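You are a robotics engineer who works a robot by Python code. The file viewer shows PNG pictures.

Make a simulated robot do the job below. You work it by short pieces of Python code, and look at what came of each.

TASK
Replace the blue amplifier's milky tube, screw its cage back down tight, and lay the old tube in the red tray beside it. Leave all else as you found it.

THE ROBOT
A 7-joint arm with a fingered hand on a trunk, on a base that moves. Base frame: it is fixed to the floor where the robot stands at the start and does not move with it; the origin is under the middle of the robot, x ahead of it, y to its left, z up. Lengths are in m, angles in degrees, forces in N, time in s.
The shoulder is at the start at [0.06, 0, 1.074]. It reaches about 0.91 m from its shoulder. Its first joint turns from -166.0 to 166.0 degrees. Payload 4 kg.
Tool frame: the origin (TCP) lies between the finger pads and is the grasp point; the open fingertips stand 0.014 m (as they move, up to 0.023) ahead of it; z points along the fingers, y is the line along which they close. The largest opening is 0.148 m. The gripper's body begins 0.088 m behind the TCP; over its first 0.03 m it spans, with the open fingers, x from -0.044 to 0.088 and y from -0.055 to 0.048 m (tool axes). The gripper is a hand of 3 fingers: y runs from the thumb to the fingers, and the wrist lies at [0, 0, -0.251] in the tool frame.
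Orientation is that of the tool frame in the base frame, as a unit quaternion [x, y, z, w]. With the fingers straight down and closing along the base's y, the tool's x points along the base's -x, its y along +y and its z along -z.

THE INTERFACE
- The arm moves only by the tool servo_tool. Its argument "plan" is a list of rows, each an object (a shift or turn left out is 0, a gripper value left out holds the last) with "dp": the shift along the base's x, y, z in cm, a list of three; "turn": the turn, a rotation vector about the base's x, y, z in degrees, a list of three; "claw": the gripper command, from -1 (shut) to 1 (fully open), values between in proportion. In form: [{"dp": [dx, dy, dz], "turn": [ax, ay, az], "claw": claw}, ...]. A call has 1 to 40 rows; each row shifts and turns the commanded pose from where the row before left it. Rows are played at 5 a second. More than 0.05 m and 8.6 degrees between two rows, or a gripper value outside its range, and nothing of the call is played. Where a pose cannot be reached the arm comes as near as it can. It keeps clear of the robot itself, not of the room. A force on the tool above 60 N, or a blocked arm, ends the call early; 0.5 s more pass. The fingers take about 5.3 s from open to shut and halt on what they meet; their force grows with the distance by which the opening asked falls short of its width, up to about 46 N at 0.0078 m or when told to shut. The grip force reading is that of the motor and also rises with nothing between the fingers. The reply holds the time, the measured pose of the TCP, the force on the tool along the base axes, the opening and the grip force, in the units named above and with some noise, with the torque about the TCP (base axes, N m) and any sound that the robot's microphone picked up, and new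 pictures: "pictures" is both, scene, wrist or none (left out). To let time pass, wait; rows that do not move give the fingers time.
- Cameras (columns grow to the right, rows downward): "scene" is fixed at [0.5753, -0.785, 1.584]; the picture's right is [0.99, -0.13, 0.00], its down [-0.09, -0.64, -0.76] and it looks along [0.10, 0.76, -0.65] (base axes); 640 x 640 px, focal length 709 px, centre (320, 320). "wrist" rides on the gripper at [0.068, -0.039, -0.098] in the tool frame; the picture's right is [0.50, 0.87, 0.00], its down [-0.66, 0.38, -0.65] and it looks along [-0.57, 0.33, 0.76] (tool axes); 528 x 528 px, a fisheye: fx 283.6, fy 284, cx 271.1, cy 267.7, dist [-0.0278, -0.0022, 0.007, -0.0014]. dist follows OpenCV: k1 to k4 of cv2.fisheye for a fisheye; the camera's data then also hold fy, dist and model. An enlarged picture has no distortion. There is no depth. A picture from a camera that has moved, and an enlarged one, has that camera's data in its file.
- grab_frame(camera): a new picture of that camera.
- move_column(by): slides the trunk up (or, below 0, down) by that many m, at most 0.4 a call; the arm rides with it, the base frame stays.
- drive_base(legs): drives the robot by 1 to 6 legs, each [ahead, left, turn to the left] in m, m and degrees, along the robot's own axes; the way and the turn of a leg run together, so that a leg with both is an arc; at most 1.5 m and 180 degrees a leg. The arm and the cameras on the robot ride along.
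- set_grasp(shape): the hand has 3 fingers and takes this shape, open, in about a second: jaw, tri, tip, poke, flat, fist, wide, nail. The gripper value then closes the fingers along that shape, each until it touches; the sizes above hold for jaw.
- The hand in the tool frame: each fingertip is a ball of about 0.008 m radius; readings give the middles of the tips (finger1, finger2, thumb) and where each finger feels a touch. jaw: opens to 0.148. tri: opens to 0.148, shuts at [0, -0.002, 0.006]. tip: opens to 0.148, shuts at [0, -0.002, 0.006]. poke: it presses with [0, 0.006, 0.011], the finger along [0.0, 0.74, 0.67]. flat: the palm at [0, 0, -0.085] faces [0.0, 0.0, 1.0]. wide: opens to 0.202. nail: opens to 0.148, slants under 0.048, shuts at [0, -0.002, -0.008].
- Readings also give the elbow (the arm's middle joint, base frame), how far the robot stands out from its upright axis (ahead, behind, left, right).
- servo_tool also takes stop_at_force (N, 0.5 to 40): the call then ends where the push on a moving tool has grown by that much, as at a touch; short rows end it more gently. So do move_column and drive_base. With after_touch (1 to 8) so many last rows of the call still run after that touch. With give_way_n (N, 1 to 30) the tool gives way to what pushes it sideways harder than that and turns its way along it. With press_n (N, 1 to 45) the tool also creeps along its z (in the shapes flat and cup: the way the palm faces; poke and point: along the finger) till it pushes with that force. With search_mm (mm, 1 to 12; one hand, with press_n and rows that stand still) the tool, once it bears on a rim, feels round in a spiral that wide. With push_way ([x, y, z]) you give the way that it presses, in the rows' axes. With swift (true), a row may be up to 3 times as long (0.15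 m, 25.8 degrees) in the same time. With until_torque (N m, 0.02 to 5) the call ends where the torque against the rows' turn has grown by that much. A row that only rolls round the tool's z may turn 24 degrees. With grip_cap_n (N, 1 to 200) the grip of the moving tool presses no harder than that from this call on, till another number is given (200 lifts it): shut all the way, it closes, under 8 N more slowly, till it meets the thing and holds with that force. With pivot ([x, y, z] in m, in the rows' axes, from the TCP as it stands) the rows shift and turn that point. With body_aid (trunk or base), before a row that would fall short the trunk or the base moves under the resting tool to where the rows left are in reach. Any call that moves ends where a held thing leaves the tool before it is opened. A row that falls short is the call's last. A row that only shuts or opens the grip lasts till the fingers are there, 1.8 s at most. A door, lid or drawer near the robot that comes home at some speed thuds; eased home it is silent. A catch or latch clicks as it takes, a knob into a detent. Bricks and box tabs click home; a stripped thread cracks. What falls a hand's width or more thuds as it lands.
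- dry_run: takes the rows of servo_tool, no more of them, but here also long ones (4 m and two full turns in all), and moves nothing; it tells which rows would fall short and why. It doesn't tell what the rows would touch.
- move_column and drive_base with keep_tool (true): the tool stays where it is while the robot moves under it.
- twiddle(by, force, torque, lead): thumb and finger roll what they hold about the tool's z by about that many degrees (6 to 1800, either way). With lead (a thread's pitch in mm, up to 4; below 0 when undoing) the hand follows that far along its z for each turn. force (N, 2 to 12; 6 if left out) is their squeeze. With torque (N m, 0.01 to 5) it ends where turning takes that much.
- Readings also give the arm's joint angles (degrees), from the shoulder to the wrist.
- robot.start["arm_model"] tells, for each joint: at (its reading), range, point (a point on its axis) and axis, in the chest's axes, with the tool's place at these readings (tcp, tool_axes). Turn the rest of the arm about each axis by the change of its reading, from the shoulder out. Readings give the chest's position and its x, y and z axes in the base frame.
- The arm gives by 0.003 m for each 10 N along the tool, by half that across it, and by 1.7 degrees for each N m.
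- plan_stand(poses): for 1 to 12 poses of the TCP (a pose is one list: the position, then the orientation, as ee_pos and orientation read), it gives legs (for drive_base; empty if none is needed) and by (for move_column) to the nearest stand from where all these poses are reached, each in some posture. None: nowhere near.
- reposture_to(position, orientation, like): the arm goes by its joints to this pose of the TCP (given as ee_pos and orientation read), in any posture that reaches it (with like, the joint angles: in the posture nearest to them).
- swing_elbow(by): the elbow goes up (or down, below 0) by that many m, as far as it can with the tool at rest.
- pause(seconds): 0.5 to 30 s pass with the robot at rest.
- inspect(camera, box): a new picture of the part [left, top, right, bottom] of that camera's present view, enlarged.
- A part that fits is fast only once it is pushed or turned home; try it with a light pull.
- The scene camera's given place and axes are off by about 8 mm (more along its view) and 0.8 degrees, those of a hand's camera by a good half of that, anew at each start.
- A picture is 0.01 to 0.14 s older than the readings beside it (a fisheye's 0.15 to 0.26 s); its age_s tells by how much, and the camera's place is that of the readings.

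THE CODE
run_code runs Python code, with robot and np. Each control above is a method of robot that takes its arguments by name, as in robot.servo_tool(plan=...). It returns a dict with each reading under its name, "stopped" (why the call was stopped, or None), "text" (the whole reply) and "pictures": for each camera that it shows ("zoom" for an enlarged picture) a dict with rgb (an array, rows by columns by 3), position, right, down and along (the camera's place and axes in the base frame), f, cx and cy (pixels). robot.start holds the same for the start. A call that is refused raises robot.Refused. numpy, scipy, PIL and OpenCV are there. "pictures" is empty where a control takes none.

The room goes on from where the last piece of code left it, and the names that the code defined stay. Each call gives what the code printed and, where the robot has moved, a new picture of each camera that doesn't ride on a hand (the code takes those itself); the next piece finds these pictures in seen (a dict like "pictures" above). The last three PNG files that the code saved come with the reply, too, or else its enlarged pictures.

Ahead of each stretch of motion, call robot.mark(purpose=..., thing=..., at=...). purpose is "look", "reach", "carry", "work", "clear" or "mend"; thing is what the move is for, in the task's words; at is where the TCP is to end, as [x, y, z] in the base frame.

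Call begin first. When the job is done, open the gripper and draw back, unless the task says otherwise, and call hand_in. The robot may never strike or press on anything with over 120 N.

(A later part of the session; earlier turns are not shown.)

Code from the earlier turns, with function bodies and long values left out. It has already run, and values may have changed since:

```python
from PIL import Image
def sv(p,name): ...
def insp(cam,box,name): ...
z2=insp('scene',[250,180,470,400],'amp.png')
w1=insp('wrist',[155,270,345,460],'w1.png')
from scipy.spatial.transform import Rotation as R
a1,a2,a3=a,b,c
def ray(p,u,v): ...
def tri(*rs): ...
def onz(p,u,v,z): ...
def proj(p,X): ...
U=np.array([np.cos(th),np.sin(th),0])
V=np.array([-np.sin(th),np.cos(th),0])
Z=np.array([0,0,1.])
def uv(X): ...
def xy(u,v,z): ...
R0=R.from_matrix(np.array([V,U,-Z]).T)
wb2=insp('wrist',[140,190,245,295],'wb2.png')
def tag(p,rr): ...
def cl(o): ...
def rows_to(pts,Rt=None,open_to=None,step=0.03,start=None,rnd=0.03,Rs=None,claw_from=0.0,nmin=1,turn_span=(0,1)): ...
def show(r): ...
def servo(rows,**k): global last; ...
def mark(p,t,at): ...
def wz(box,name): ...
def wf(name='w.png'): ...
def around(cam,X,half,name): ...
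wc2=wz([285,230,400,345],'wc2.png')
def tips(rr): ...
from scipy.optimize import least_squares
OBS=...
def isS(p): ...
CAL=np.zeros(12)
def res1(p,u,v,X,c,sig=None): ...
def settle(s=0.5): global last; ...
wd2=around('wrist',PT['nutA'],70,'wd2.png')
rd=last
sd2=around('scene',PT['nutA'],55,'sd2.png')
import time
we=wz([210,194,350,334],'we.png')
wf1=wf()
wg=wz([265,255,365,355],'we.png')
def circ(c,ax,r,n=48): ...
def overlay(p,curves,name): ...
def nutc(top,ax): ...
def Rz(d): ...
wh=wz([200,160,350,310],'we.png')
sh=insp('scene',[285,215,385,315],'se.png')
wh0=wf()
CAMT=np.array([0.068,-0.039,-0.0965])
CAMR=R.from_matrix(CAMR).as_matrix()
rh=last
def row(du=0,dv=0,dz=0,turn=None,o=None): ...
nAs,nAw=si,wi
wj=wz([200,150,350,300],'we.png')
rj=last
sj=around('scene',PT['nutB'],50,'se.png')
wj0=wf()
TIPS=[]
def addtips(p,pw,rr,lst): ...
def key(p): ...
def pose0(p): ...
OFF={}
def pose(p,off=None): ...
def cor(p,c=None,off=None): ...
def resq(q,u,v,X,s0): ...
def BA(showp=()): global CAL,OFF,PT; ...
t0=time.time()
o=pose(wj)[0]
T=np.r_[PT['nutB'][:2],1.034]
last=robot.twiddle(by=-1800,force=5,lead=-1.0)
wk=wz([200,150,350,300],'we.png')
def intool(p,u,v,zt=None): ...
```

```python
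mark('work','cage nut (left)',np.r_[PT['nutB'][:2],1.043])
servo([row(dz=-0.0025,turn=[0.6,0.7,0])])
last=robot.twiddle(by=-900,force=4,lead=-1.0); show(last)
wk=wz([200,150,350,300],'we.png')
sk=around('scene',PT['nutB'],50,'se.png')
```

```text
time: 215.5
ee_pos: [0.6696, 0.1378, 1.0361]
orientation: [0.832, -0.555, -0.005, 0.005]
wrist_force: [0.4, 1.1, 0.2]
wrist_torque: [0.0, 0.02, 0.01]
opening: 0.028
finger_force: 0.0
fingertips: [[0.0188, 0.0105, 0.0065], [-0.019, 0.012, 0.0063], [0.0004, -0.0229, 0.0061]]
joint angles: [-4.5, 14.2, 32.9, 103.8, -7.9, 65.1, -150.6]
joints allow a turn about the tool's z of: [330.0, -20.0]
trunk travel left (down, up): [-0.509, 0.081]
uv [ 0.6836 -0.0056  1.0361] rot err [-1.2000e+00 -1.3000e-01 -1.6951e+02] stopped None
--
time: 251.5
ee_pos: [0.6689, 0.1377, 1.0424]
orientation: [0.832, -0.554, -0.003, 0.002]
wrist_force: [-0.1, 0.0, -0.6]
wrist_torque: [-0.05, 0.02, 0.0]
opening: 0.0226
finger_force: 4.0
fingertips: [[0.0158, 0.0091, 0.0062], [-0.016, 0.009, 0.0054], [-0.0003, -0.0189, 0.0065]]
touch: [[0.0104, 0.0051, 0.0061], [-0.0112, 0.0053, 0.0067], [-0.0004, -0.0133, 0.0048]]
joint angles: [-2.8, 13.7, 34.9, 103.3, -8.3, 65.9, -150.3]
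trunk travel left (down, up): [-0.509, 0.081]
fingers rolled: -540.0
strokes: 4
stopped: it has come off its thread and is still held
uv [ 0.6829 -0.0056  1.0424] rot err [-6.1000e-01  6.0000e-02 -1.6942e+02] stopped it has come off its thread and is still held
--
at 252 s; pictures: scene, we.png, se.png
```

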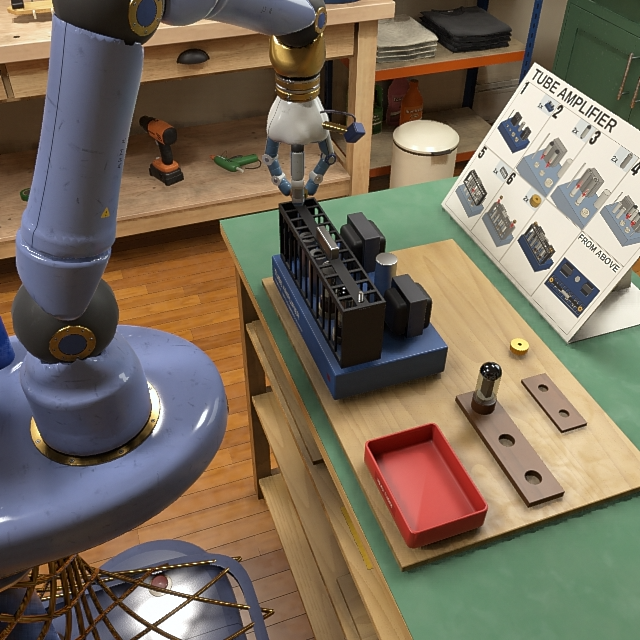

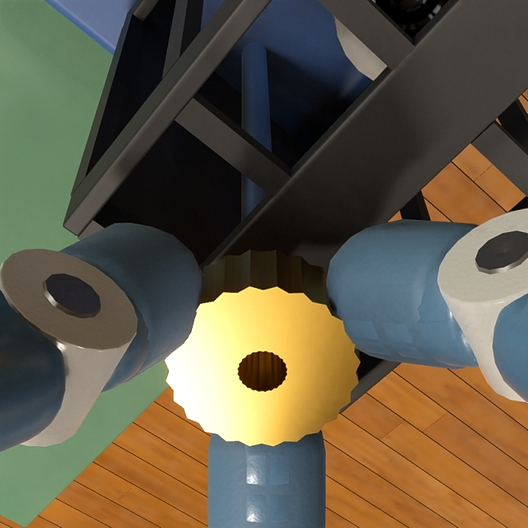

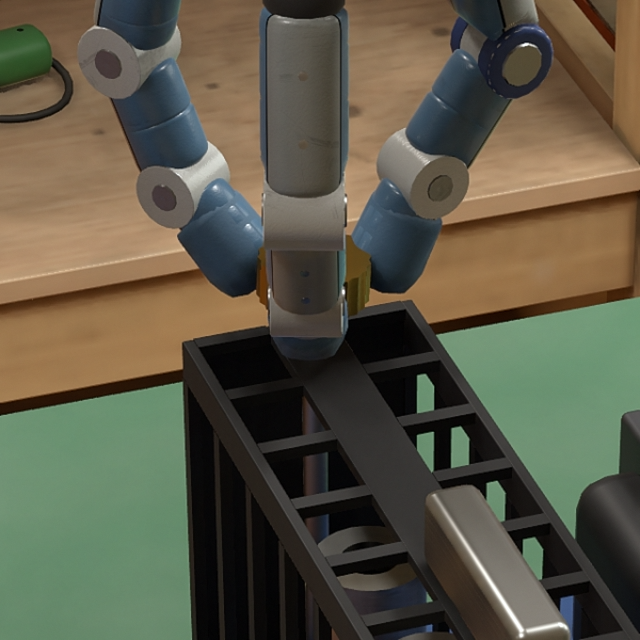

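```python
mark('carry','cage nut (left)',xy(0.935,-0.185,0.877))
servo([row(o=0.019),row(),row()],grip_cap_n=3)
wk=wz([200,150,350,300],'we.png')
```

```text
time: 252.6
ee_pos: [0.6689, 0.1377, 1.0423]
orientation: [0.832, -0.554, -0.003, 0.002]
wrist_force: [0.2, 0.2, -1.1]
mean force: [0.26, 0.26, -0.47]
wrist_torque: [0.0, -0.03, 0.0]
opening: 0.0221
finger_force: 2.5
fingertips: [[0.0158, 0.0091, 0.0062], [-0.016, 0.009, 0.0054], [0.0, -0.019, 0.0045]]
touch: [[0.0109, 0.0048, 0.0061], [-0.0112, 0.004, 0.006], [0.0005, -0.0125, 0.0053]]
joint angles: [-2.8, 13.8, 34.9, 103.3, -8.3, 65.9, -150.3]
joints allow a turn about the tool's z of: [330.0, -70.0]
trunk travel left (down, up): [-0.509, 0.081]
uv [ 0.6829 -0.0056  1.0423] rot err [-6.1000e-01  6.0000e-02 -1.6942e+02] stopped None
--
at 253 s; pictures: scene, we.png
```

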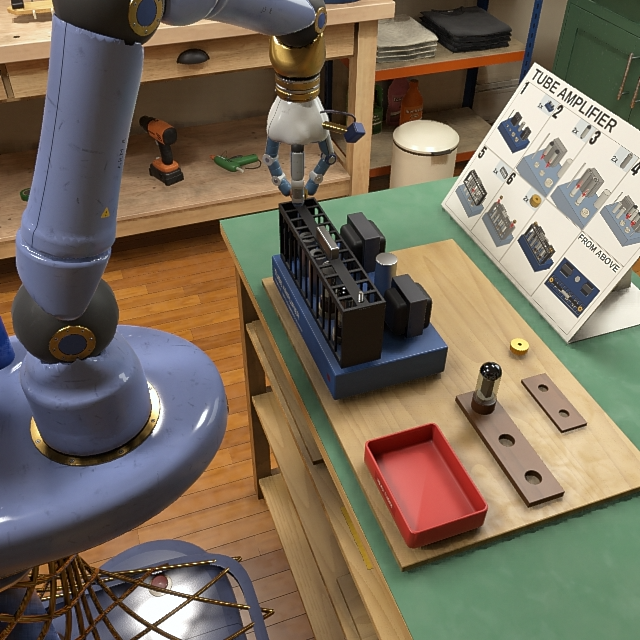

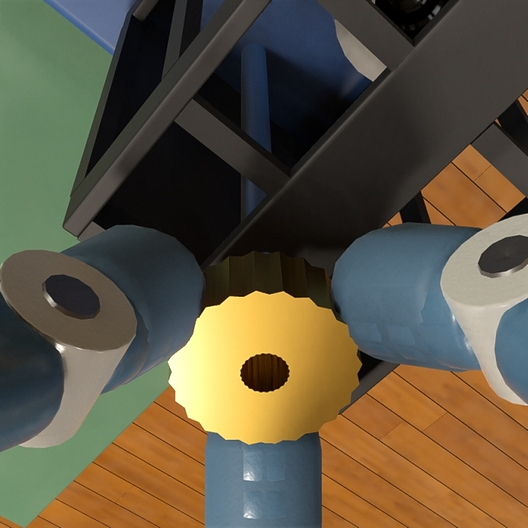

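```python
servo([row(dz=0.002)]*3+[row(dz=0.003)]*2)
settle()
wk=wz([200,150,350,300],'we.png')
sk=around('scene',PT['nutB'],50,'se.png')
```

```text
time: 253.9
ee_pos: [0.6692, 0.1393, 1.0536]
orientation: [0.832, -0.554, -0.003, 0.002]
wrist_force: [0.9, 0.2, -0.7]
wrist_torque: [-0.04, 0.02, 0.0]
opening: 0.0222
finger_force: 3.1
fingertips: [[0.0158, 0.0091, 0.0062], [-0.016, 0.009, 0.0054], [0.0, -0.019, 0.0045]]
touch: [[0.0118, 0.0058, 0.0058], [-0.0104, 0.0045, 0.0058], [0.0001, -0.0126, 0.0054]]
joint angles: [-2.7, 13.1, 35.1, 101.9, -7.8, 67.8, -150.6]
joints allow a turn about the tool's z of: [330.0, -20.0]
trunk travel left (down, up): [-0.509, 0.081]
uv [ 0.6835 -0.0041  1.0536] rot err [-6.1000e-01  6.0000e-02 -1.6942e+02] stopped None
--
time: 254.4
ee_pos: [0.6692, 0.1393, 1.0535]
orientation: [0.832, -0.554, -0.003, 0.002]
wrist_force: [-0.6, 0.4, -0.2]
mean force: [0.57, -0.42, -0.22]
wrist_torque: [0.0, -0.02, -0.04]
opening: 0.0222
finger_force: 3.5
fingertips: [[0.0158, 0.0091, 0.0062], [-0.016, 0.009, 0.0054], [0.0, -0.019, 0.0045]]
touch: [[0.0116, 0.0045, 0.0059], [-0.0104, 0.0056, 0.0061], [0.0004, -0.0122, 0.0047]]
joint angles: [-2.7, 13.2, 35.1, 101.8, -7.8, 67.8, -150.6]
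trunk travel left (down, up): [-0.509, 0.081]
uv [ 0.6835 -0.0041  1.0535] rot err [-6.1000e-01  6.0000e-02 -1.6942e+02] stopped None
--
at 254 s; pictures: scene, we.png, se.png
```

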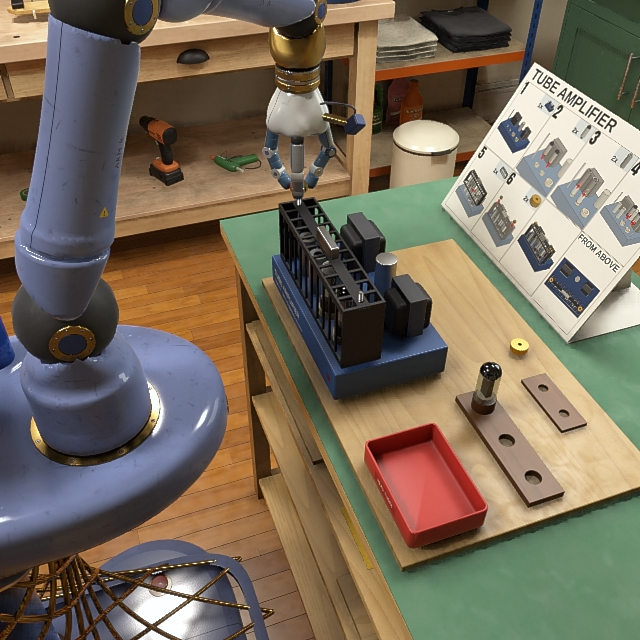

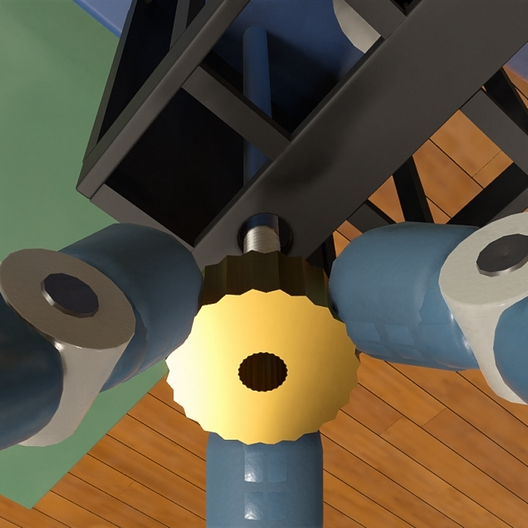

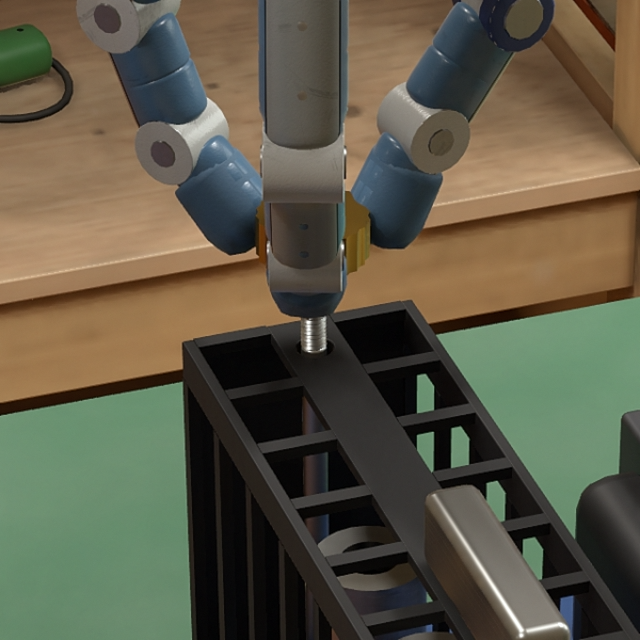

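```python
p0=np.array(last['ee_pos'])
NB=xy(0.938,-0.185,0.887)
mark('carry','cage nut (left)',xy(0.938,-0.185,0.877))
rows=rows_to([p0+xy(0,0,0.025),xy(0.938,-0.185,1.05),NB],Rz(45),rnd=0.07,step=0.022,turn_span=(0,0.85))
dr=robot.dry_run(plan=rows)['text']; print(len(rows),dr)
if dr.startswith('every'):
    servo(rows)
    if not last['stopped']: servo([row(dz=-0.0015)]*9,stop_at_force=2)
    settle()
wk=wz([200,150,350,300],'we.png')
sk=around('scene',NB,50,'se.png')
```

```text
24 every row is in reach
fingertips at the last pose, as now bent (base frame): [[0.947, 0.031, 0.882], [0.974, 0.014, 0.882], [0.946, -0.001, 0.883]]
time: 259.6
ee_pos: [0.9564, 0.0148, 0.8868]
orientation: [0.282, 0.959, 0.001, 0.001]
wrist_force: [0.0, 0.3, -0.9]
wrist_torque: [-0.01, -0.03, -0.03]
opening: 0.022
finger_force: 3.5
fingertips: [[0.0158, 0.0091, 0.0062], [-0.016, 0.009, 0.0054], [0.0, -0.019, 0.0045]]
touch: [[0.0126, 0.0048, 0.0065], [-0.0111, 0.0031, 0.0056], [0.0003, -0.0127, 0.005]]
joint angles: [-3.1, 54.0, 2.0, 61.2, -1.8, 64.9, -40.2]
joints allow a turn about the tool's z of: [240.0, -150.0]
trunk travel left (down, up): [-0.509, 0.081]
uv [ 0.9383 -0.186   0.8868] rot err [ 2.000e-02 -1.700e-01  4.513e+01] stopped None
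--
time: 262.0
ee_pos: [0.9561, 0.0153, 0.8788]
orientation: [0.282, 0.959, 0.001, 0.001]
wrist_force: [0.4, 0.6, -0.2]
wrist_torque: [0.01, 0.01, 0.02]
opening: 0.0226
finger_force: 3.3
fingertips: [[0.0158, 0.0091, 0.0062], [-0.0153, 0.0083, 0.0062], [0.0, -0.019, 0.0045]]
touch: [[0.0114, 0.0046, 0.0064], [-0.0111, 0.0039, 0.0064], [0.0004, -0.013, 0.0046]]
joint angles: [-3.1, 54.7, 2.1, 61.5, -1.8, 63.7, -40.2]
joints allow a turn about the tool's z of: [240.0, -150.0]
trunk travel left (down, up): [-0.509, 0.081]
stopped in row 9: the force on the tool changed by as much as was asked; the commanded pose now lies on the row's line, as far along as the tool got
uv [ 0.9381 -0.1855  0.8788] rot err [ 2.000e-02 -1.700e-01  4.513e+01] stopped stopped in row 9: the force on the tool changed by as much as was asked; the commanded pose now lies on the row's line, as far along as the tool got
--
time: 262.5
ee_pos: [0.9561, 0.0153, 0.8788]
orientation: [0.282, 0.959, 0.001, 0.001]
wrist_force: [0.7, 0.7, -0.9]
mean force: [0.49, -0.26, -0.56]
wrist_torque: [-0.03, -0.01, -0.04]
opening: 0.0226
finger_force: 2.9
fingertips: [[0.0158, 0.0091, 0.0062], [-0.0153, 0.0083, 0.0062], [0.0, -0.019, 0.0045]]
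touch: [[0.0119, 0.0032, 0.0058], [-0.0113, 0.0041, 0.0058], [0.0005, -0.0134, 0.0049]]
joint angles: [-3.1, 54.7, 2.0, 61.5, -1.8, 63.7, -40.2]
trunk travel left (down, up): [-0.509, 0.081]
uv [ 0.9381 -0.1855  0.8788] rot err [ 2.000e-02 -1.700e-01  4.513e+01] stopped None
--
at 263 s; pictures: scene, we.png, se.png
```

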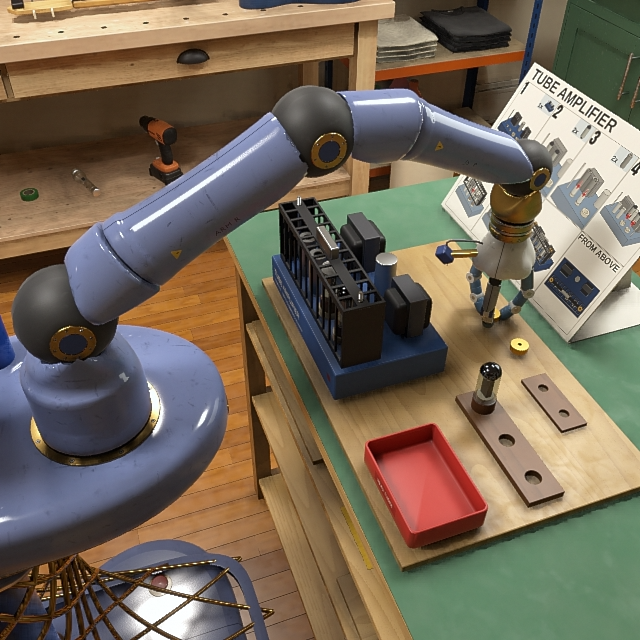

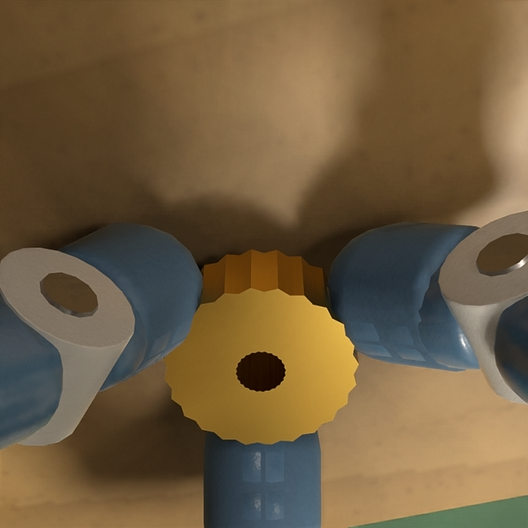

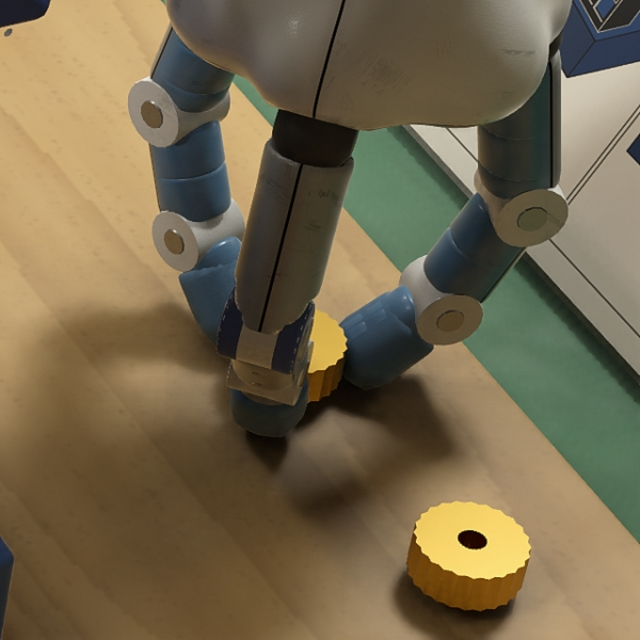

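```python
p0=np.array(last['ee_pos'])
mark('clear','cage nut (left)',p0+[0,0,0.03])
servo([row(o=0.044)])
T=xy(0.688,-0.1262,1.0345)
mark('reach','cage',T)
T1=T+[0,0,0.022]
servo(rows_to([p0+xy(0,0,0.04),xy(0.92,-0.18,1.07),T+[0,0,0.06],T1],R0,rnd=0.06,step=0.035,start=p0,turn_span=(0.1,0.9)))
servo(rows_to([T],start=T1,step=0.008),stop_at_force=4)
settle()
wl=wz([180,130,370,320],'we.png')
sl=around('scene',T,55,'se.png')
sB=around('scene',NB,50,'sB.png')
```

```text
time: 263.9
ee_pos: [0.956, 0.0153, 0.879]
orientation: [0.282, 0.959, 0.001, 0.001]
wrist_force: [0.3, 0.5, -0.7]
mean force: [0.06, -0.01, -0.14]
wrist_torque: [0.02, 0.0, 0.03]
opening: 0.0437
finger_force: 0.1
fingertips: [[0.0255, 0.0151, 0.0061], [-0.0266, 0.0154, 0.0057], [0.0003, -0.0296, 0.0061]]
joint angles: [-3.1, 54.7, 2.0, 61.5, -1.8, 63.7, -40.2]
joints allow a turn about the tool's z of: [240.0, -150.0]
trunk travel left (down, up): [-0.509, 0.081]
uv [ 0.938  -0.1854  0.879 ] rot err [ 2.000e-02 -1.700e-01  4.513e+01] stopped None
--
time: 267.2
ee_pos: [0.6986, 0.0208, 1.0557]
orientation: [0.629, 0.778, -0.002, 0.001]
wrist_force: [-0.3, 0.2, 0.4]
wrist_torque: [-0.02, -0.02, -0.01]
opening: 0.0438
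finger_force: 0.1
fingertips: [[0.0255, 0.0151, 0.0061], [-0.0266, 0.0154, 0.0057], [0.0003, -0.0296, 0.0061]]
joint angles: [-17.4, 3.5, -1.2, 111.3, 0.0, 65.4, 16.1]
joints allow a turn about the tool's z of: [150.0, -190.0]
trunk travel left (down, up): [-0.509, 0.081]
uv [ 0.6874 -0.1261  1.0557] rot err [-0.25  0.05 -0.01] stopped None
--
time: 268.5
ee_pos: [0.6998, 0.0199, 1.033]
orientation: [0.629, 0.778, -0.002, 0.001]
wrist_force: [-0.9, -0.2, 1.0]
wrist_torque: [0.02, -0.01, -0.03]
opening: 0.0438
finger_force: 0.1
fingertips: [[0.0255, 0.0151, 0.0061], [-0.0266, 0.0154, 0.0057], [0.0003, -0.0296, 0.0061]]
joint angles: [-17.3, 4.7, -1.2, 113.8, 0.1, 61.6, 15.9]
joints allow a turn about the tool's z of: [150.0, -190.0]
trunk travel left (down, up): [-0.509, 0.081]
uv [ 0.6884 -0.1272  1.033 ] rot err [-0.25  0.05 -0.01] stopped None
--
time: 269.1
ee_pos: [0.6998, 0.0199, 1.0332]
orientation: [0.629, 0.778, -0.002, 0.001]
wrist_force: [0.3, 0.7, -0.1]
mean force: [-0.11, -0.3, -0.16]
wrist_torque: [0.01, 0.01, 0.01]
opening: 0.0438
finger_force: 0.1
fingertips: [[0.0255, 0.0151, 0.0061], [-0.0266, 0.0154, 0.0057], [0.0003, -0.0296, 0.0061]]
joint angles: [-17.3, 4.7, -1.2, 113.8, 0.1, 61.6, 15.9]
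trunk travel left (down, up): [-0.509, 0.081]
uv [ 0.6884 -0.1272  1.0332] rot err [-0.25  0.05 -0.01] stopped None
--
at 269 s; pictures: scene, we.png, se.png, sB.png
```

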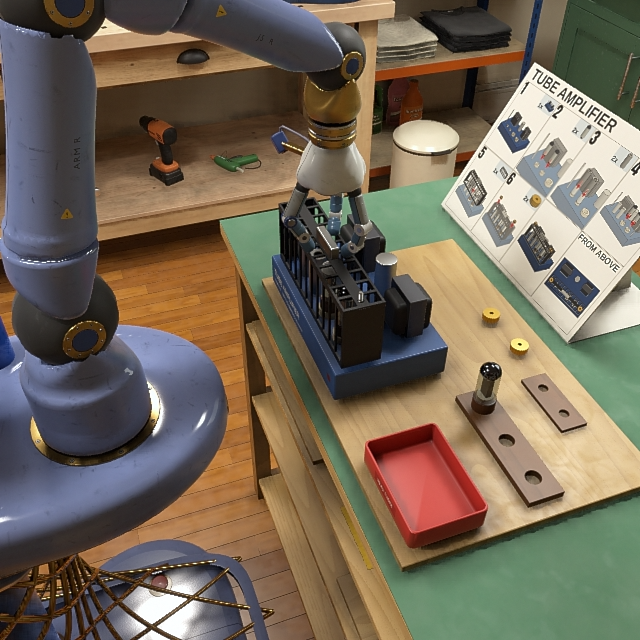

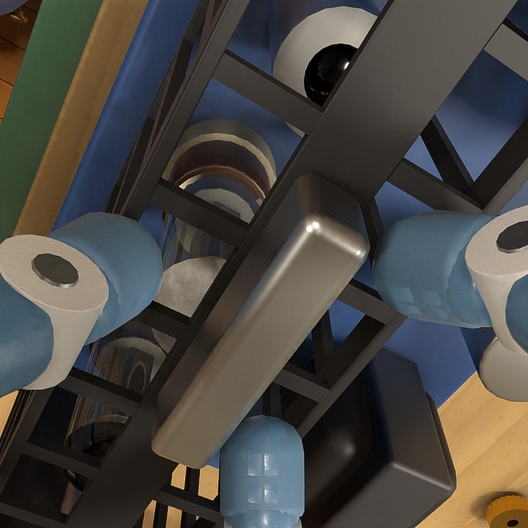

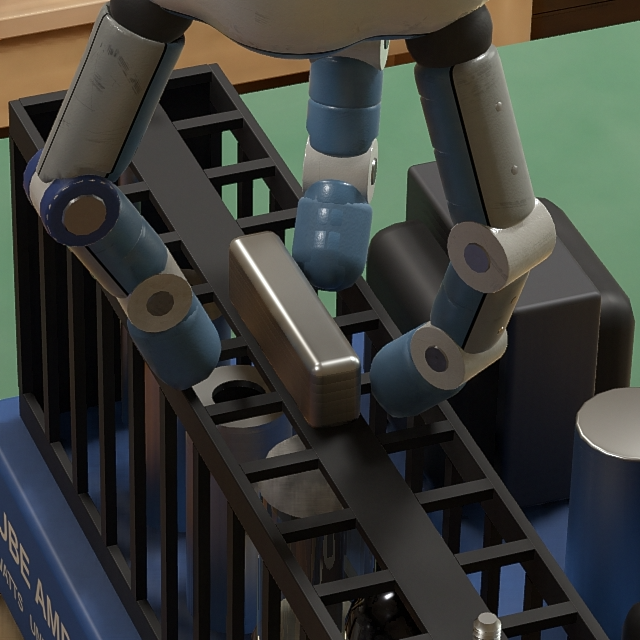

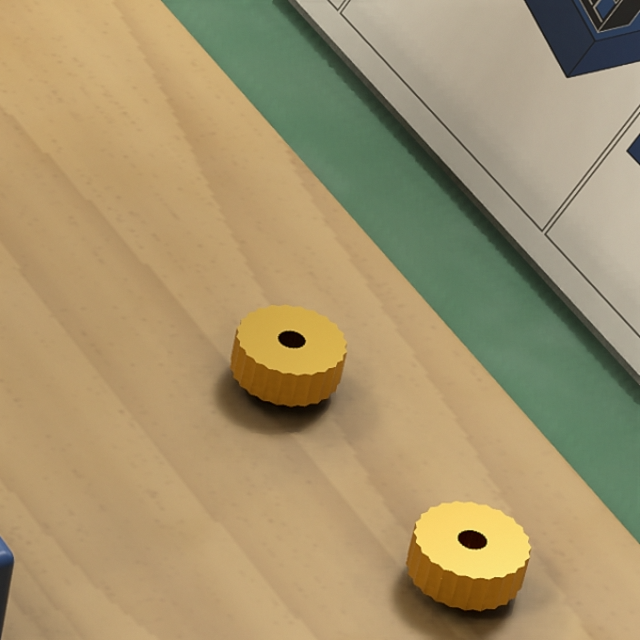

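```python
r_cage0=last
mark('carry','cage',xy(0.876,-0.126,0.978))
servo([row(o=0.004),row(),row()],grip_cap_n=10)
wl1=wz([180,130,370,320],'we1.png')
servo([row(dz=0.002),row(dz=0.004),row(dz=0.005),row(dz=0.004)],stop_at_force=15)
settle()
wl2=wz([180,130,370,320],'we.png')
sl=insp('scene',[240,160,460,380],'se.png')
```

```text
time: 271.2
ee_pos: [0.6999, 0.0198, 1.033]
orientation: [0.629, 0.778, -0.002, 0.001]
wrist_force: [0.1, -0.6, -0.4]
mean force: [0.34, -0.04, 0.15]
wrist_torque: [-0.01, 0.02, 0.02]
opening: 0.0154
finger_force: 9.9
fingertips: [[0.0092, 0.0089, 0.003], [-0.0065, 0.0081, 0.0049], [-0.0005, -0.0149, 0.0067]]
touch: [[0.0083, 0.0016, 0.0029], [-0.0046, 0.0027, 0.003], [0.0005, -0.0108, 0.0058]]
joint angles: [-17.3, 4.7, -1.2, 113.8, 0.1, 61.7, 15.9]
joints allow a turn about the tool's z of: [150.0, -190.0]
trunk travel left (down, up): [-0.509, 0.081]
uv [ 0.6885 -0.1274  1.033 ] rot err [-0.25  0.05 -0.01] stopped None
--
time: 272.6
ee_pos: [0.7, 0.0209, 1.0487]
orientation: [0.629, 0.778, -0.001, 0.001]
wrist_force: [-0.8, -0.6, -3.5]
wrist_torque: [0.0, -0.02, 0.0]
opening: 0.0147
finger_force: 10.2
fingertips: [[0.0092, 0.0067, 0.0026], [-0.0063, 0.0064, 0.0044], [-0.0004, -0.0171, 0.0071]]
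touch: [[0.0089, 0.0012, 0.0036], [-0.0061, 0.0012, 0.0057], [0.0002, -0.012, 0.0053]]
joint angles: [-17.3, 3.9, -1.1, 112.1, 0.0, 64.1, 16.0]
joints allow a turn about the tool's z of: [150.0, -190.0]
trunk travel left (down, up): [-0.509, 0.081]
uv [ 0.6888 -0.1263  1.0487] rot err [-0.16 -0.02 -0.01] stopped None
--
time: 273.1
ee_pos: [0.6999, 0.0209, 1.0485]
orientation: [0.629, 0.778, -0.001, 0.001]
wrist_force: [0.1, 0.2, -3.5]
mean force: [-0.03, 0.43, -2.9]
wrist_torque: [0.03, -0.02, 0.01]
opening: 0.0142
finger_force: 10.3
fingertips: [[0.008, 0.0069, 0.0028], [-0.0061, 0.0066, 0.0036], [-0.0007, -0.0165, 0.0065]]
touch: [[0.0061, 0.0028, 0.0034], [-0.0042, 0.0033, 0.0041], [-0.0004, -0.0123, 0.0068]]
joint angles: [-17.3, 3.9, -1.1, 112.1, 0.0, 64.1, 16.0]
trunk travel left (down, up): [-0.509, 0.081]
uv [ 0.6887 -0.1263  1.0485] rot err [-0.16 -0.02 -0.01] stopped None
--
at 273 s; pictures: scene, we1.png, we.png, se.png
```

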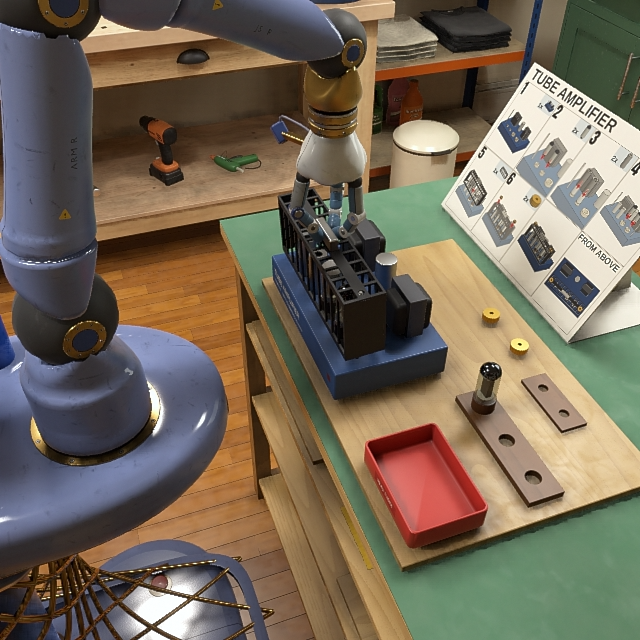

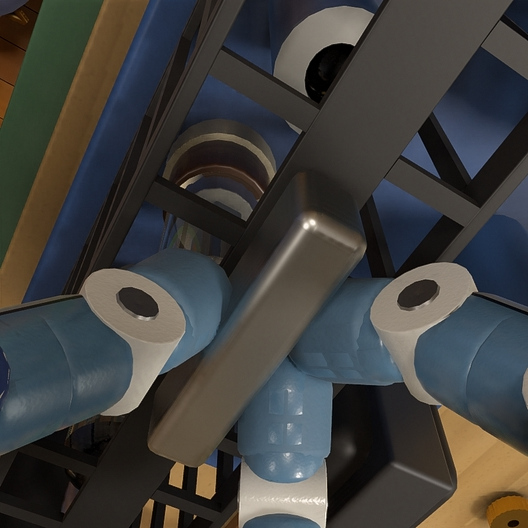

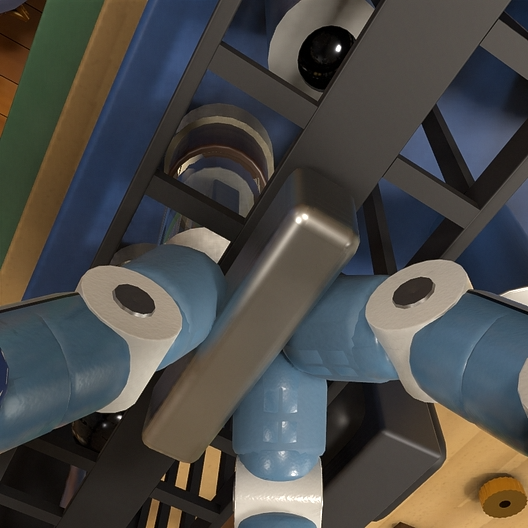

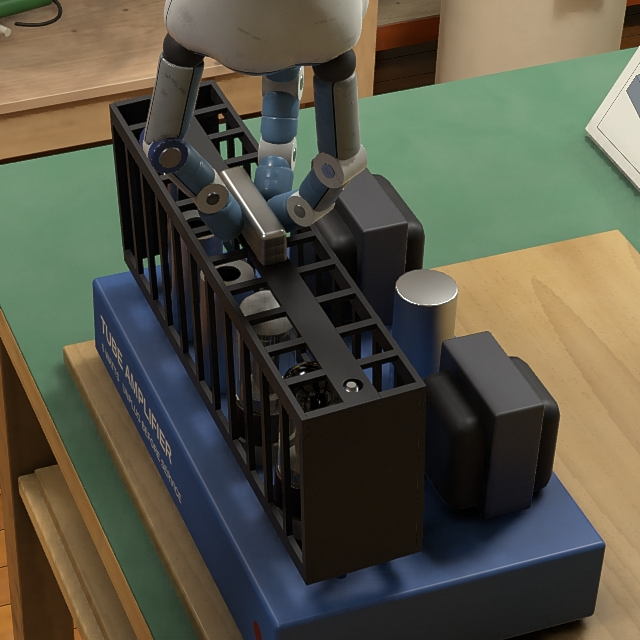

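```python
HW,HL,HH=0.0287,0.1348,0.100
CC={'tnf':(-HW,-HL,0),'tnb':(HW,-HL,0),'tff':(-HW,HL,0),'tfb':(HW,HL,0),'bnf':(-HW,-HL,-HH),'bnb':(HW,-HL,-HH),'bff':(-HW,HL,-HH),'bfb':(HW,HL,-HH),'hA':(0,-0.122,0),'hB':(0,0.122,0)}
MUV=np.array([U,V,Z]).T
def cage_pt(x,c): return MUV@(x[:3]+R.from_rotvec(x[3:]).apply(CC[c] if isinstance(c,str) else c))
def fit_cage(obs,x0,sig=(.005,.002,.002)):
    def f(x):
        out=list((x[:3]-x0)/np.array(sig))+list(x[3:]/0.1)
        for p,c,u,v in obs: out+=resq(cor(p),u,v,cage_pt(x,c),0.0002)
        return out
    s=least_squares(f,np.r_[x0,0,0,0],x_scale=0.001); x=s.x
    print('cage centre',x[:3].round(4),'rot(u,v,z)',np.degrees(x[3:]).round(2),'rms',np.sqrt(np.mean(s.fun**2)).round(2),'holes',uv(cage_pt(x,'hA')),uv(cage_pt(x,'hB'))); return x
def cage_curves(x): return [[cage_pt(x,c) for c in cs] for cs in (['tnf','tnb','tfb','tff','tnf','bnf','bnb','tnb'],['bnf','bff','tff'])]
xc0=fit_cage([(a2,'tnf',287,308),(a2,'tnb',540,249),(a1,'tff',80,108),(a1,'tfb',294,70),(z2,'bnf',265,546),(z2,'bnb',379,519),(a1,'bff',91,432)],[0.684,-0.1265,1.018])
xc=fit_cage([(sl,'tnf',305,417),(sl,'tnb',425,384),(sl,'tff',110,103),(sl,'tfb',214,82),(sl,'bnf',307,583),(sl,'bnb',422,551),(sl,'bff',123,260),(sl,'hA',352,386)],[0.684,-0.1265,1.033])
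overlay(sl,cage_curves(xc),'o1.png')
```

```text
cage centre [ 0.6839 -0.1263  1.0181] rot(u,v,z) [-0.1   0.17  0.33] rms 0.54 holes [ 0.6846 -0.2483  1.0184] [ 0.6832 -0.0043  1.0179]
cage centre [ 0.6841 -0.1261  1.032 ] rot(u,v,z) [ 0.18 -2.64  0.71] rms 0.83 holes [ 0.6856 -0.2481  1.0317] [ 0.6826 -0.0041  1.0324]
at 273 s; pictures: o1.png
```

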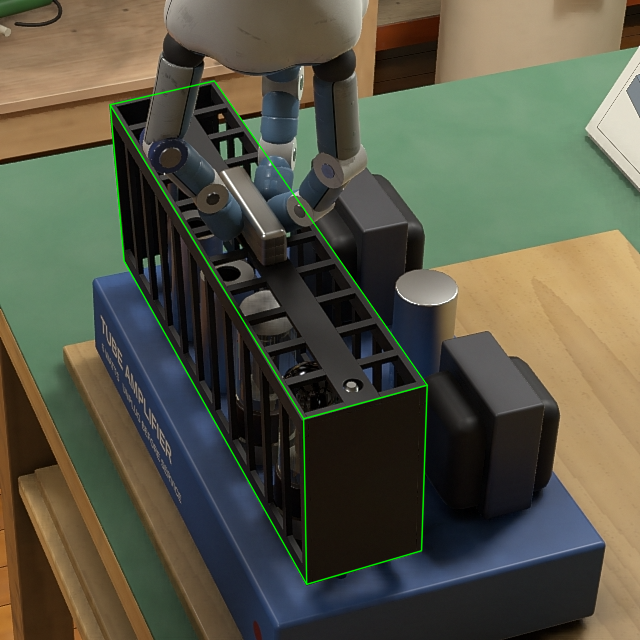

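```python
rows=[row(dz=0.005,turn=V*0.9)]*3+[row(dz=0.01)]*8
servo(rows,stop_at_force=5)
settle()
wl2=wz([180,130,370,320],'we.png')
sl=insp('scene',[230,120,480,370],'se.png')
```

```text
time: 277.4
ee_pos: [0.6989, 0.021, 1.1435]
orientation: [0.629, 0.777, -0.019, -0.016]
wrist_force: [-0.5, -0.4, -3.6]
wrist_torque: [0.02, 0.0, 0.03]
opening: 0.0145
finger_force: 9.8
fingertips: [[0.008, 0.0069, 0.0028], [-0.0069, 0.0075, 0.0029], [0.0008, -0.0169, 0.0077]]
touch: [[0.0067, 0.0015, 0.0039], [-0.0052, 0.0013, 0.005], [0.0008, -0.0119, 0.0056]]
joint angles: [-16.7, 2.6, -1.1, 96.6, 0.9, 83.6, 15.3]
joints allow a turn about the tool's z of: [150.0, -180.0]
trunk travel left (down, up): [-0.509, 0.081]
uv [ 0.6878 -0.126   1.1435] rot err [-0.54  2.79 -0.08] stopped None
--
time: 277.9
ee_pos: [0.6989, 0.0211, 1.1434]
orientation: [0.629, 0.777, -0.019, -0.016]
wrist_force: [0.5, 0.2, -4.0]
mean force: [0.0, -0.06, -3.08]
wrist_torque: [0.0, 0.02, -0.02]
opening: 0.0145
finger_force: 9.9
fingertips: [[0.008, 0.0069, 0.0028], [-0.0069, 0.0075, 0.0029], [0.0008, -0.0169, 0.0077]]
touch: [[0.0069, 0.0018, 0.0042], [-0.0052, 0.0019, 0.0041], [-0.0006, -0.0121, 0.0065]]
joint angles: [-16.7, 2.6, -1.1, 96.6, 0.9, 83.6, 15.3]
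trunk travel left (down, up): [-0.509, 0.081]
uv [ 0.6878 -0.1259  1.1434] rot err [-0.54  2.79 -0.08] stopped None
--
at 278 s; pictures: scene, we.png, se.png
```

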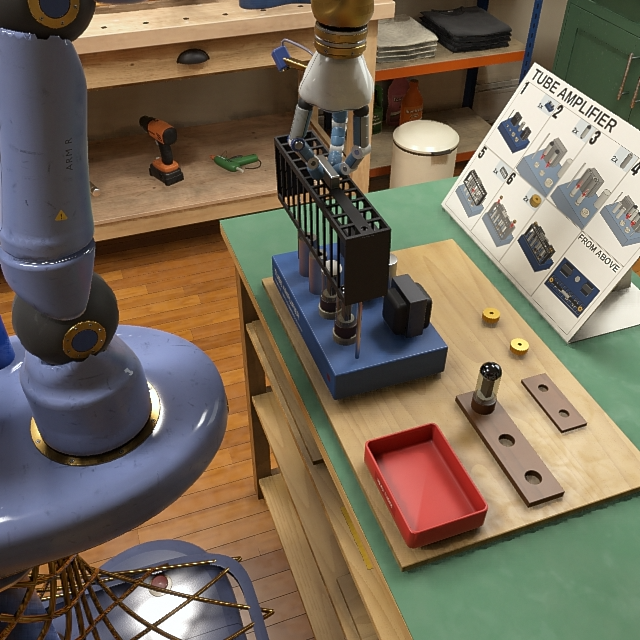

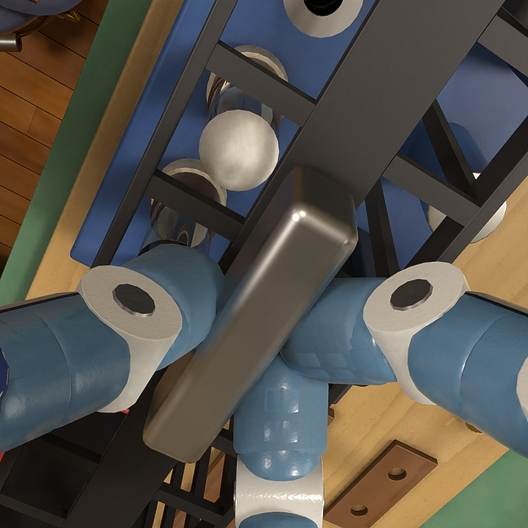

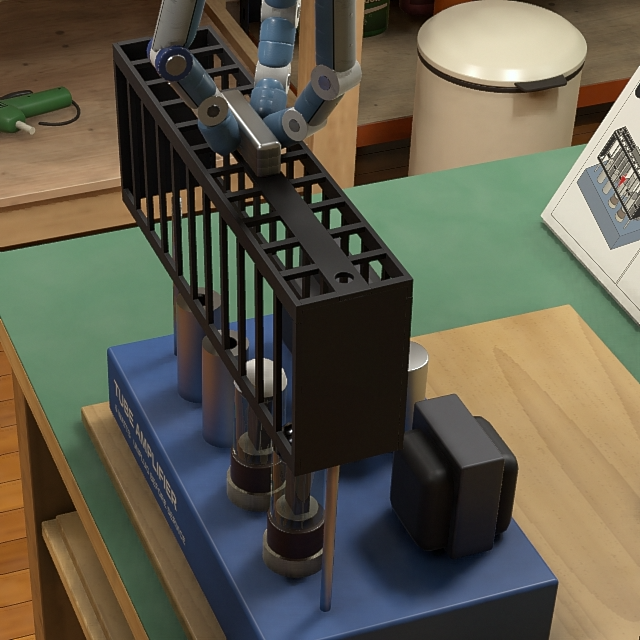

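```python
xc=fit_cage([(sl,'tnf',295,305),(sl,'tnb',413,279),(sl,'tff',113,45),(sl,'tfb',209,29),(sl,'bnf',296,476),(sl,'bnb',403,449),(sl,'bff',123,196),(sl,'hA',344,278)],[0.6835,-0.126,1.127])
p0=np.array(last['ee_pos']); T=xy(0.88,-0.126,0.99)
rows=rows_to([p0+[0,0,0.027],xy(0.88,-0.126,1.135),T],rnd=0.035,step=0.02)
dr=robot.dry_run(plan=rows)['text']; print(len(rows),dr)
if dr.startswith('every') and np.abs(np.degrees(xc[3:])).max()<2:
    servo(rows)
    if not last['stopped']: servo([row(dz=-0.002)]*10,stop_at_force=3)
    settle()
wl3=wz([180,130,370,320],'we.png')
sl=insp('scene',[330,170,550,390],'se.png')
```

```text
cage centre [ 0.6829 -0.1252  1.1267] rot(u,v,z) [ 0.17 -1.43  0.96] rms 0.97 holes [ 0.6849 -0.2472  1.1263] [ 0.6808 -0.0032  1.127 ]
19 every row is in reach
fingertips at the last pose, as now bent (base frame): [[0.892, 0.07, 0.987], [0.895, 0.056, 0.987], [0.87, 0.057, 0.984]]
time: 282.1
ee_pos: [0.887, 0.0612, 0.9894]
orientation: [0.629, 0.777, -0.02, -0.017]
wrist_force: [1.1, -0.9, -2.5]
wrist_torque: [-0.01, 0.0, -0.01]
opening: 0.0145
finger_force: 9.6
fingertips: [[0.0078, 0.0056, 0.0028], [-0.0056, 0.0059, 0.0025], [0.0008, -0.0169, 0.0077]]
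touch: [[0.0072, 0.0009, 0.0036], [-0.0047, 0.0001, 0.0045], [-0.0005, -0.0122, 0.0061]]
joint angles: [-11.7, 40.4, -2.1, 68.0, 2.0, 74.5, 9.3]
joints allow a turn about the tool's z of: [180.0, -200.0]
trunk travel left (down, up): [-0.509, 0.081]
uv [ 0.8801 -0.1261  0.9894] rot err [-0.56  2.96 -0.08] stopped None
--
time: 284.1
ee_pos: [0.8876, 0.0607, 0.9791]
orientation: [0.629, 0.777, -0.018, -0.016]
wrist_force: [0.2, -0.1, -1.9]
wrist_torque: [0.01, -0.03, 0.01]
opening: 0.0146
finger_force: 10.6
fingertips: [[0.0078, 0.0056, 0.0028], [-0.0056, 0.0059, 0.0025], [0.0008, -0.0169, 0.0077]]
touch: [[0.0067, 0.001, 0.004], [-0.0048, 0.001, 0.0046], [-0.0007, -0.0117, 0.0058]]
joint angles: [-11.7, 40.7, -2.1, 69.2, 2.0, 72.9, 9.2]
joints allow a turn about the tool's z of: [180.0, -200.0]
trunk travel left (down, up): [-0.509, 0.081]
stopped in row 8: the force on the tool changed by as much as was asked; the commanded pose now lies on the row's line, as far along as the tool got
uv [ 0.8806 -0.1267  0.9791] rot err [-0.45  2.72 -0.08] stopped stopped in row 8: the force on the tool changed by as much as was asked; the commanded pose now lies on the row's line, as far along as the tool got
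--
time: 284.6
ee_pos: [0.8876, 0.0607, 0.9791]
orientation: [0.629, 0.777, -0.018, -0.016]
wrist_force: [1.5, 0.5, -1.3]
mean force: [0.25, -0.09, -1.53]
wrist_torque: [-0.01, -0.01, 0.0]
opening: 0.0146
finger_force: 10.3
fingertips: [[0.0078, 0.0056, 0.0028], [-0.0056, 0.0059, 0.0025], [0.0008, -0.0169, 0.0077]]
touch: [[0.0068, 0.0011, 0.0041], [-0.0052, 0.0013, 0.0052], [0.0, -0.0121, 0.0057]]
joint angles: [-11.7, 40.7, -2.1, 69.2, 2.0, 72.9, 9.2]
trunk travel left (down, up): [-0.509, 0.081]
uv [ 0.8806 -0.1267  0.9791] rot err [-0.45  2.72 -0.08] stopped None
--
at 285 s; pictures: scene, we.png, se.png
```

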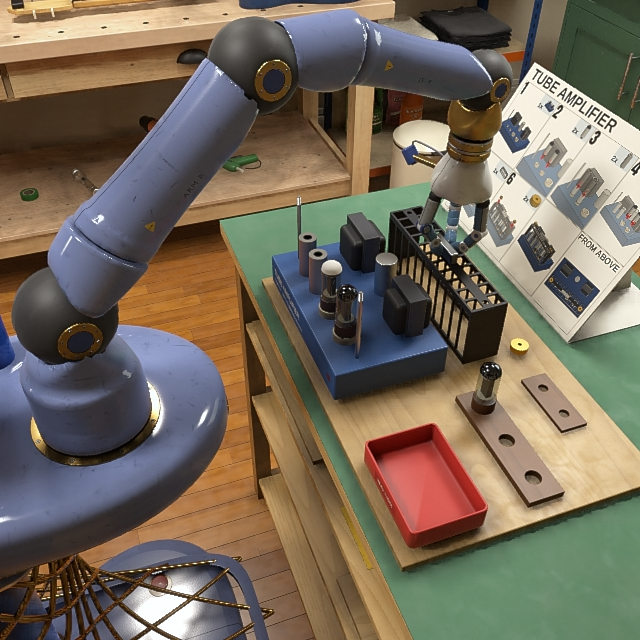

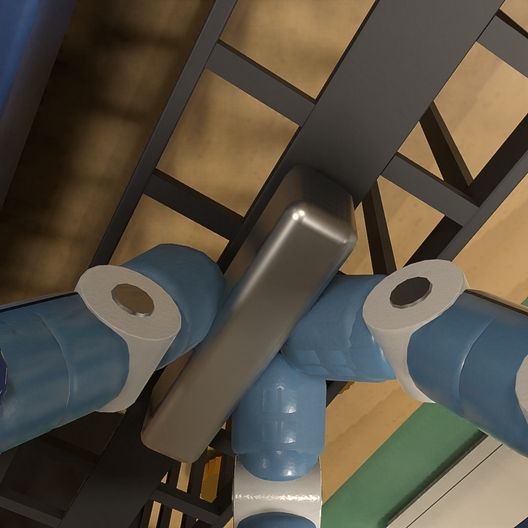

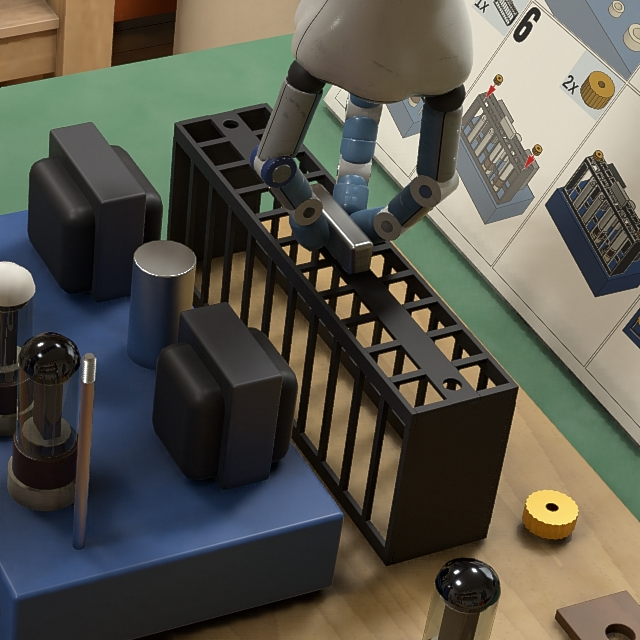

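```python
r_cage1=last
st1=insp('scene',[288,250,388,350],'t1.png')
st2=insp('scene',[265,190,372,297],'t2.png')
st3=insp('scene',[438,335,538,435],'t3.png')
```

```text
at 285 s; pictures: t1.png, t2.png, t3.png
```

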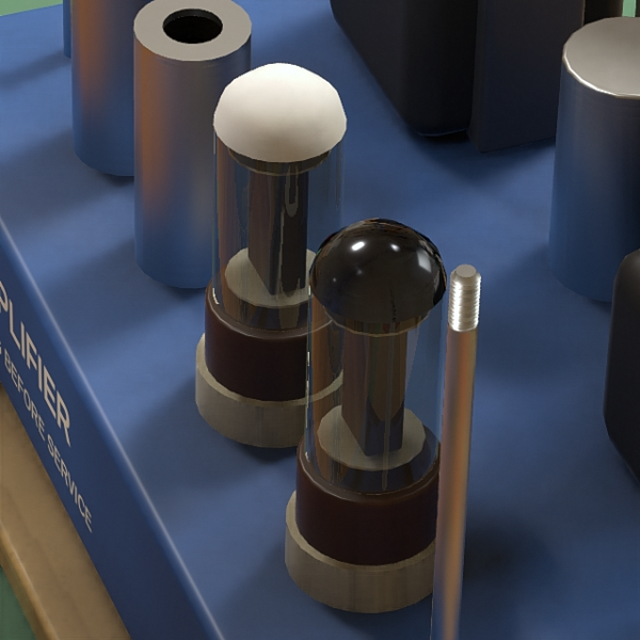

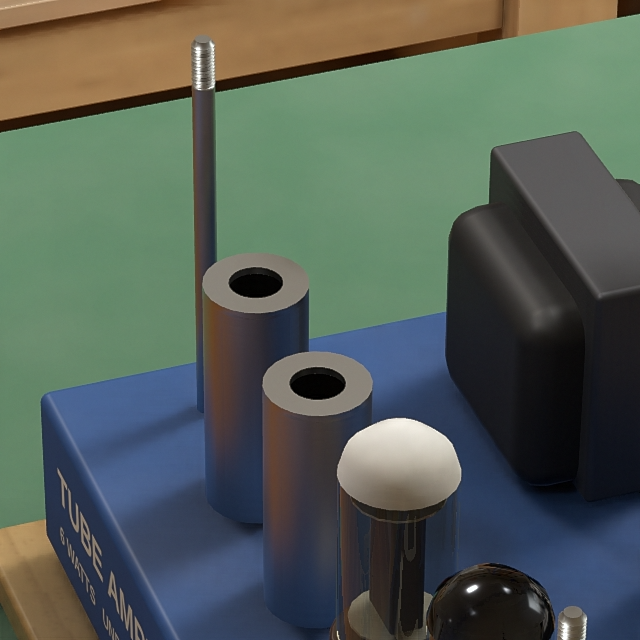

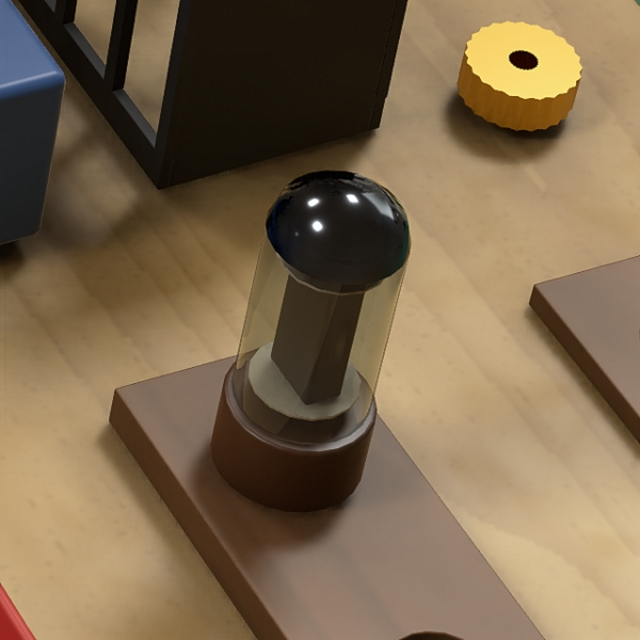

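```python
print('socket milky',uv(onz(cor(st1),274,396,0.918)),'socket other',uv(onz(cor(st1),367,556,0.918)))
X,e=tri(ray(cor(st1),280.5,120),ray(cor(wl2),239,150)); print('dome',uv(X),e, 'r',66.5/st1['f']*((X-st1['position'])@st1['along']))
X,e=tri(ray(cor(st3),338,232),ray(cor(wb2),338,366),ray(cor(wc2),212,304),ray(cor(wd2),524,484)); print('spare dome',uv(X),e,'r',72/st3['f']*((X-st3['position'])@st3['along']))
print('spare base',uv(onz(cor(st3),288,452,0.8725)))
print('shield',uv(onz(cor(st1),192,27,0.985)),uv(onz(cor(st1),195,250,0.918)))
def plate(p,pts,z):
    P=[uv(onz(cor(p),*q,z)) for q in pts]; a_=P[0]-P[1]; b_=P[2]-P[1]
    print('plate',np.linalg.norm(a_).round(4),np.degrees(np.arctan2(a_[1],a_[0])).round(1),np.linalg.norm(b_).round(4),np.degrees(np.arctan2(b_[1],b_[0])).round(1),(P[0]+P[2])/2)
plate(st3,[(272,360),(309,403),(343,394)],0.897)
plate(st1,[(343,415),(368,459),(403,452)],0.952)
plate(st1,[(252,258),(276,297),(308,291)],0.952)
def crop(p,box,k,name,gain=1.0):
    im=Image.fromarray(np.clip((np.asarray(p['rgb'])/255.)**(1/gain)*255,0,255).astype(np.uint8)).crop(box); im=im.resize((im.width*k,im.height*k),Image.LANCZOS); im.save(name)
crop(st3,(210,270,400,460),4,'o1.png',1.5); crop(st1,(190,150,380,340),4,'o2.png',1.8); crop(wc2,(110,110,290,290),4,'o3.png',1.5)
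```

```text
socket milky [ 0.6835 -0.1467  0.918 ] socket other [ 0.684  -0.2044  0.918 ]
dome [ 0.6844 -0.1454  0.9956] [0.0001, 0.0001] r 0.014473348276584022
spare dome [ 0.8296 -0.3496  0.938 ] [0.0007, 0.0008, 0.0012, 0.0017] r 0.014526822188429753
spare base [ 0.8297 -0.3491  0.8725]
shield [ 0.6826 -0.0925  0.985 ] [ 0.6844 -0.0902  0.918 ]
plate 0.0135 95.1 0.008 0.0 [ 0.8293 -0.3502  0.897 ]
plate 0.0152 89.6 0.0079 -2.9 [ 0.685  -0.2028  0.952 ]
plate 0.0148 91.2 0.0075 -3.1 [ 0.685 -0.145  0.952]
at 285 s; pictures: o1.png, o2.png, o3.png
```

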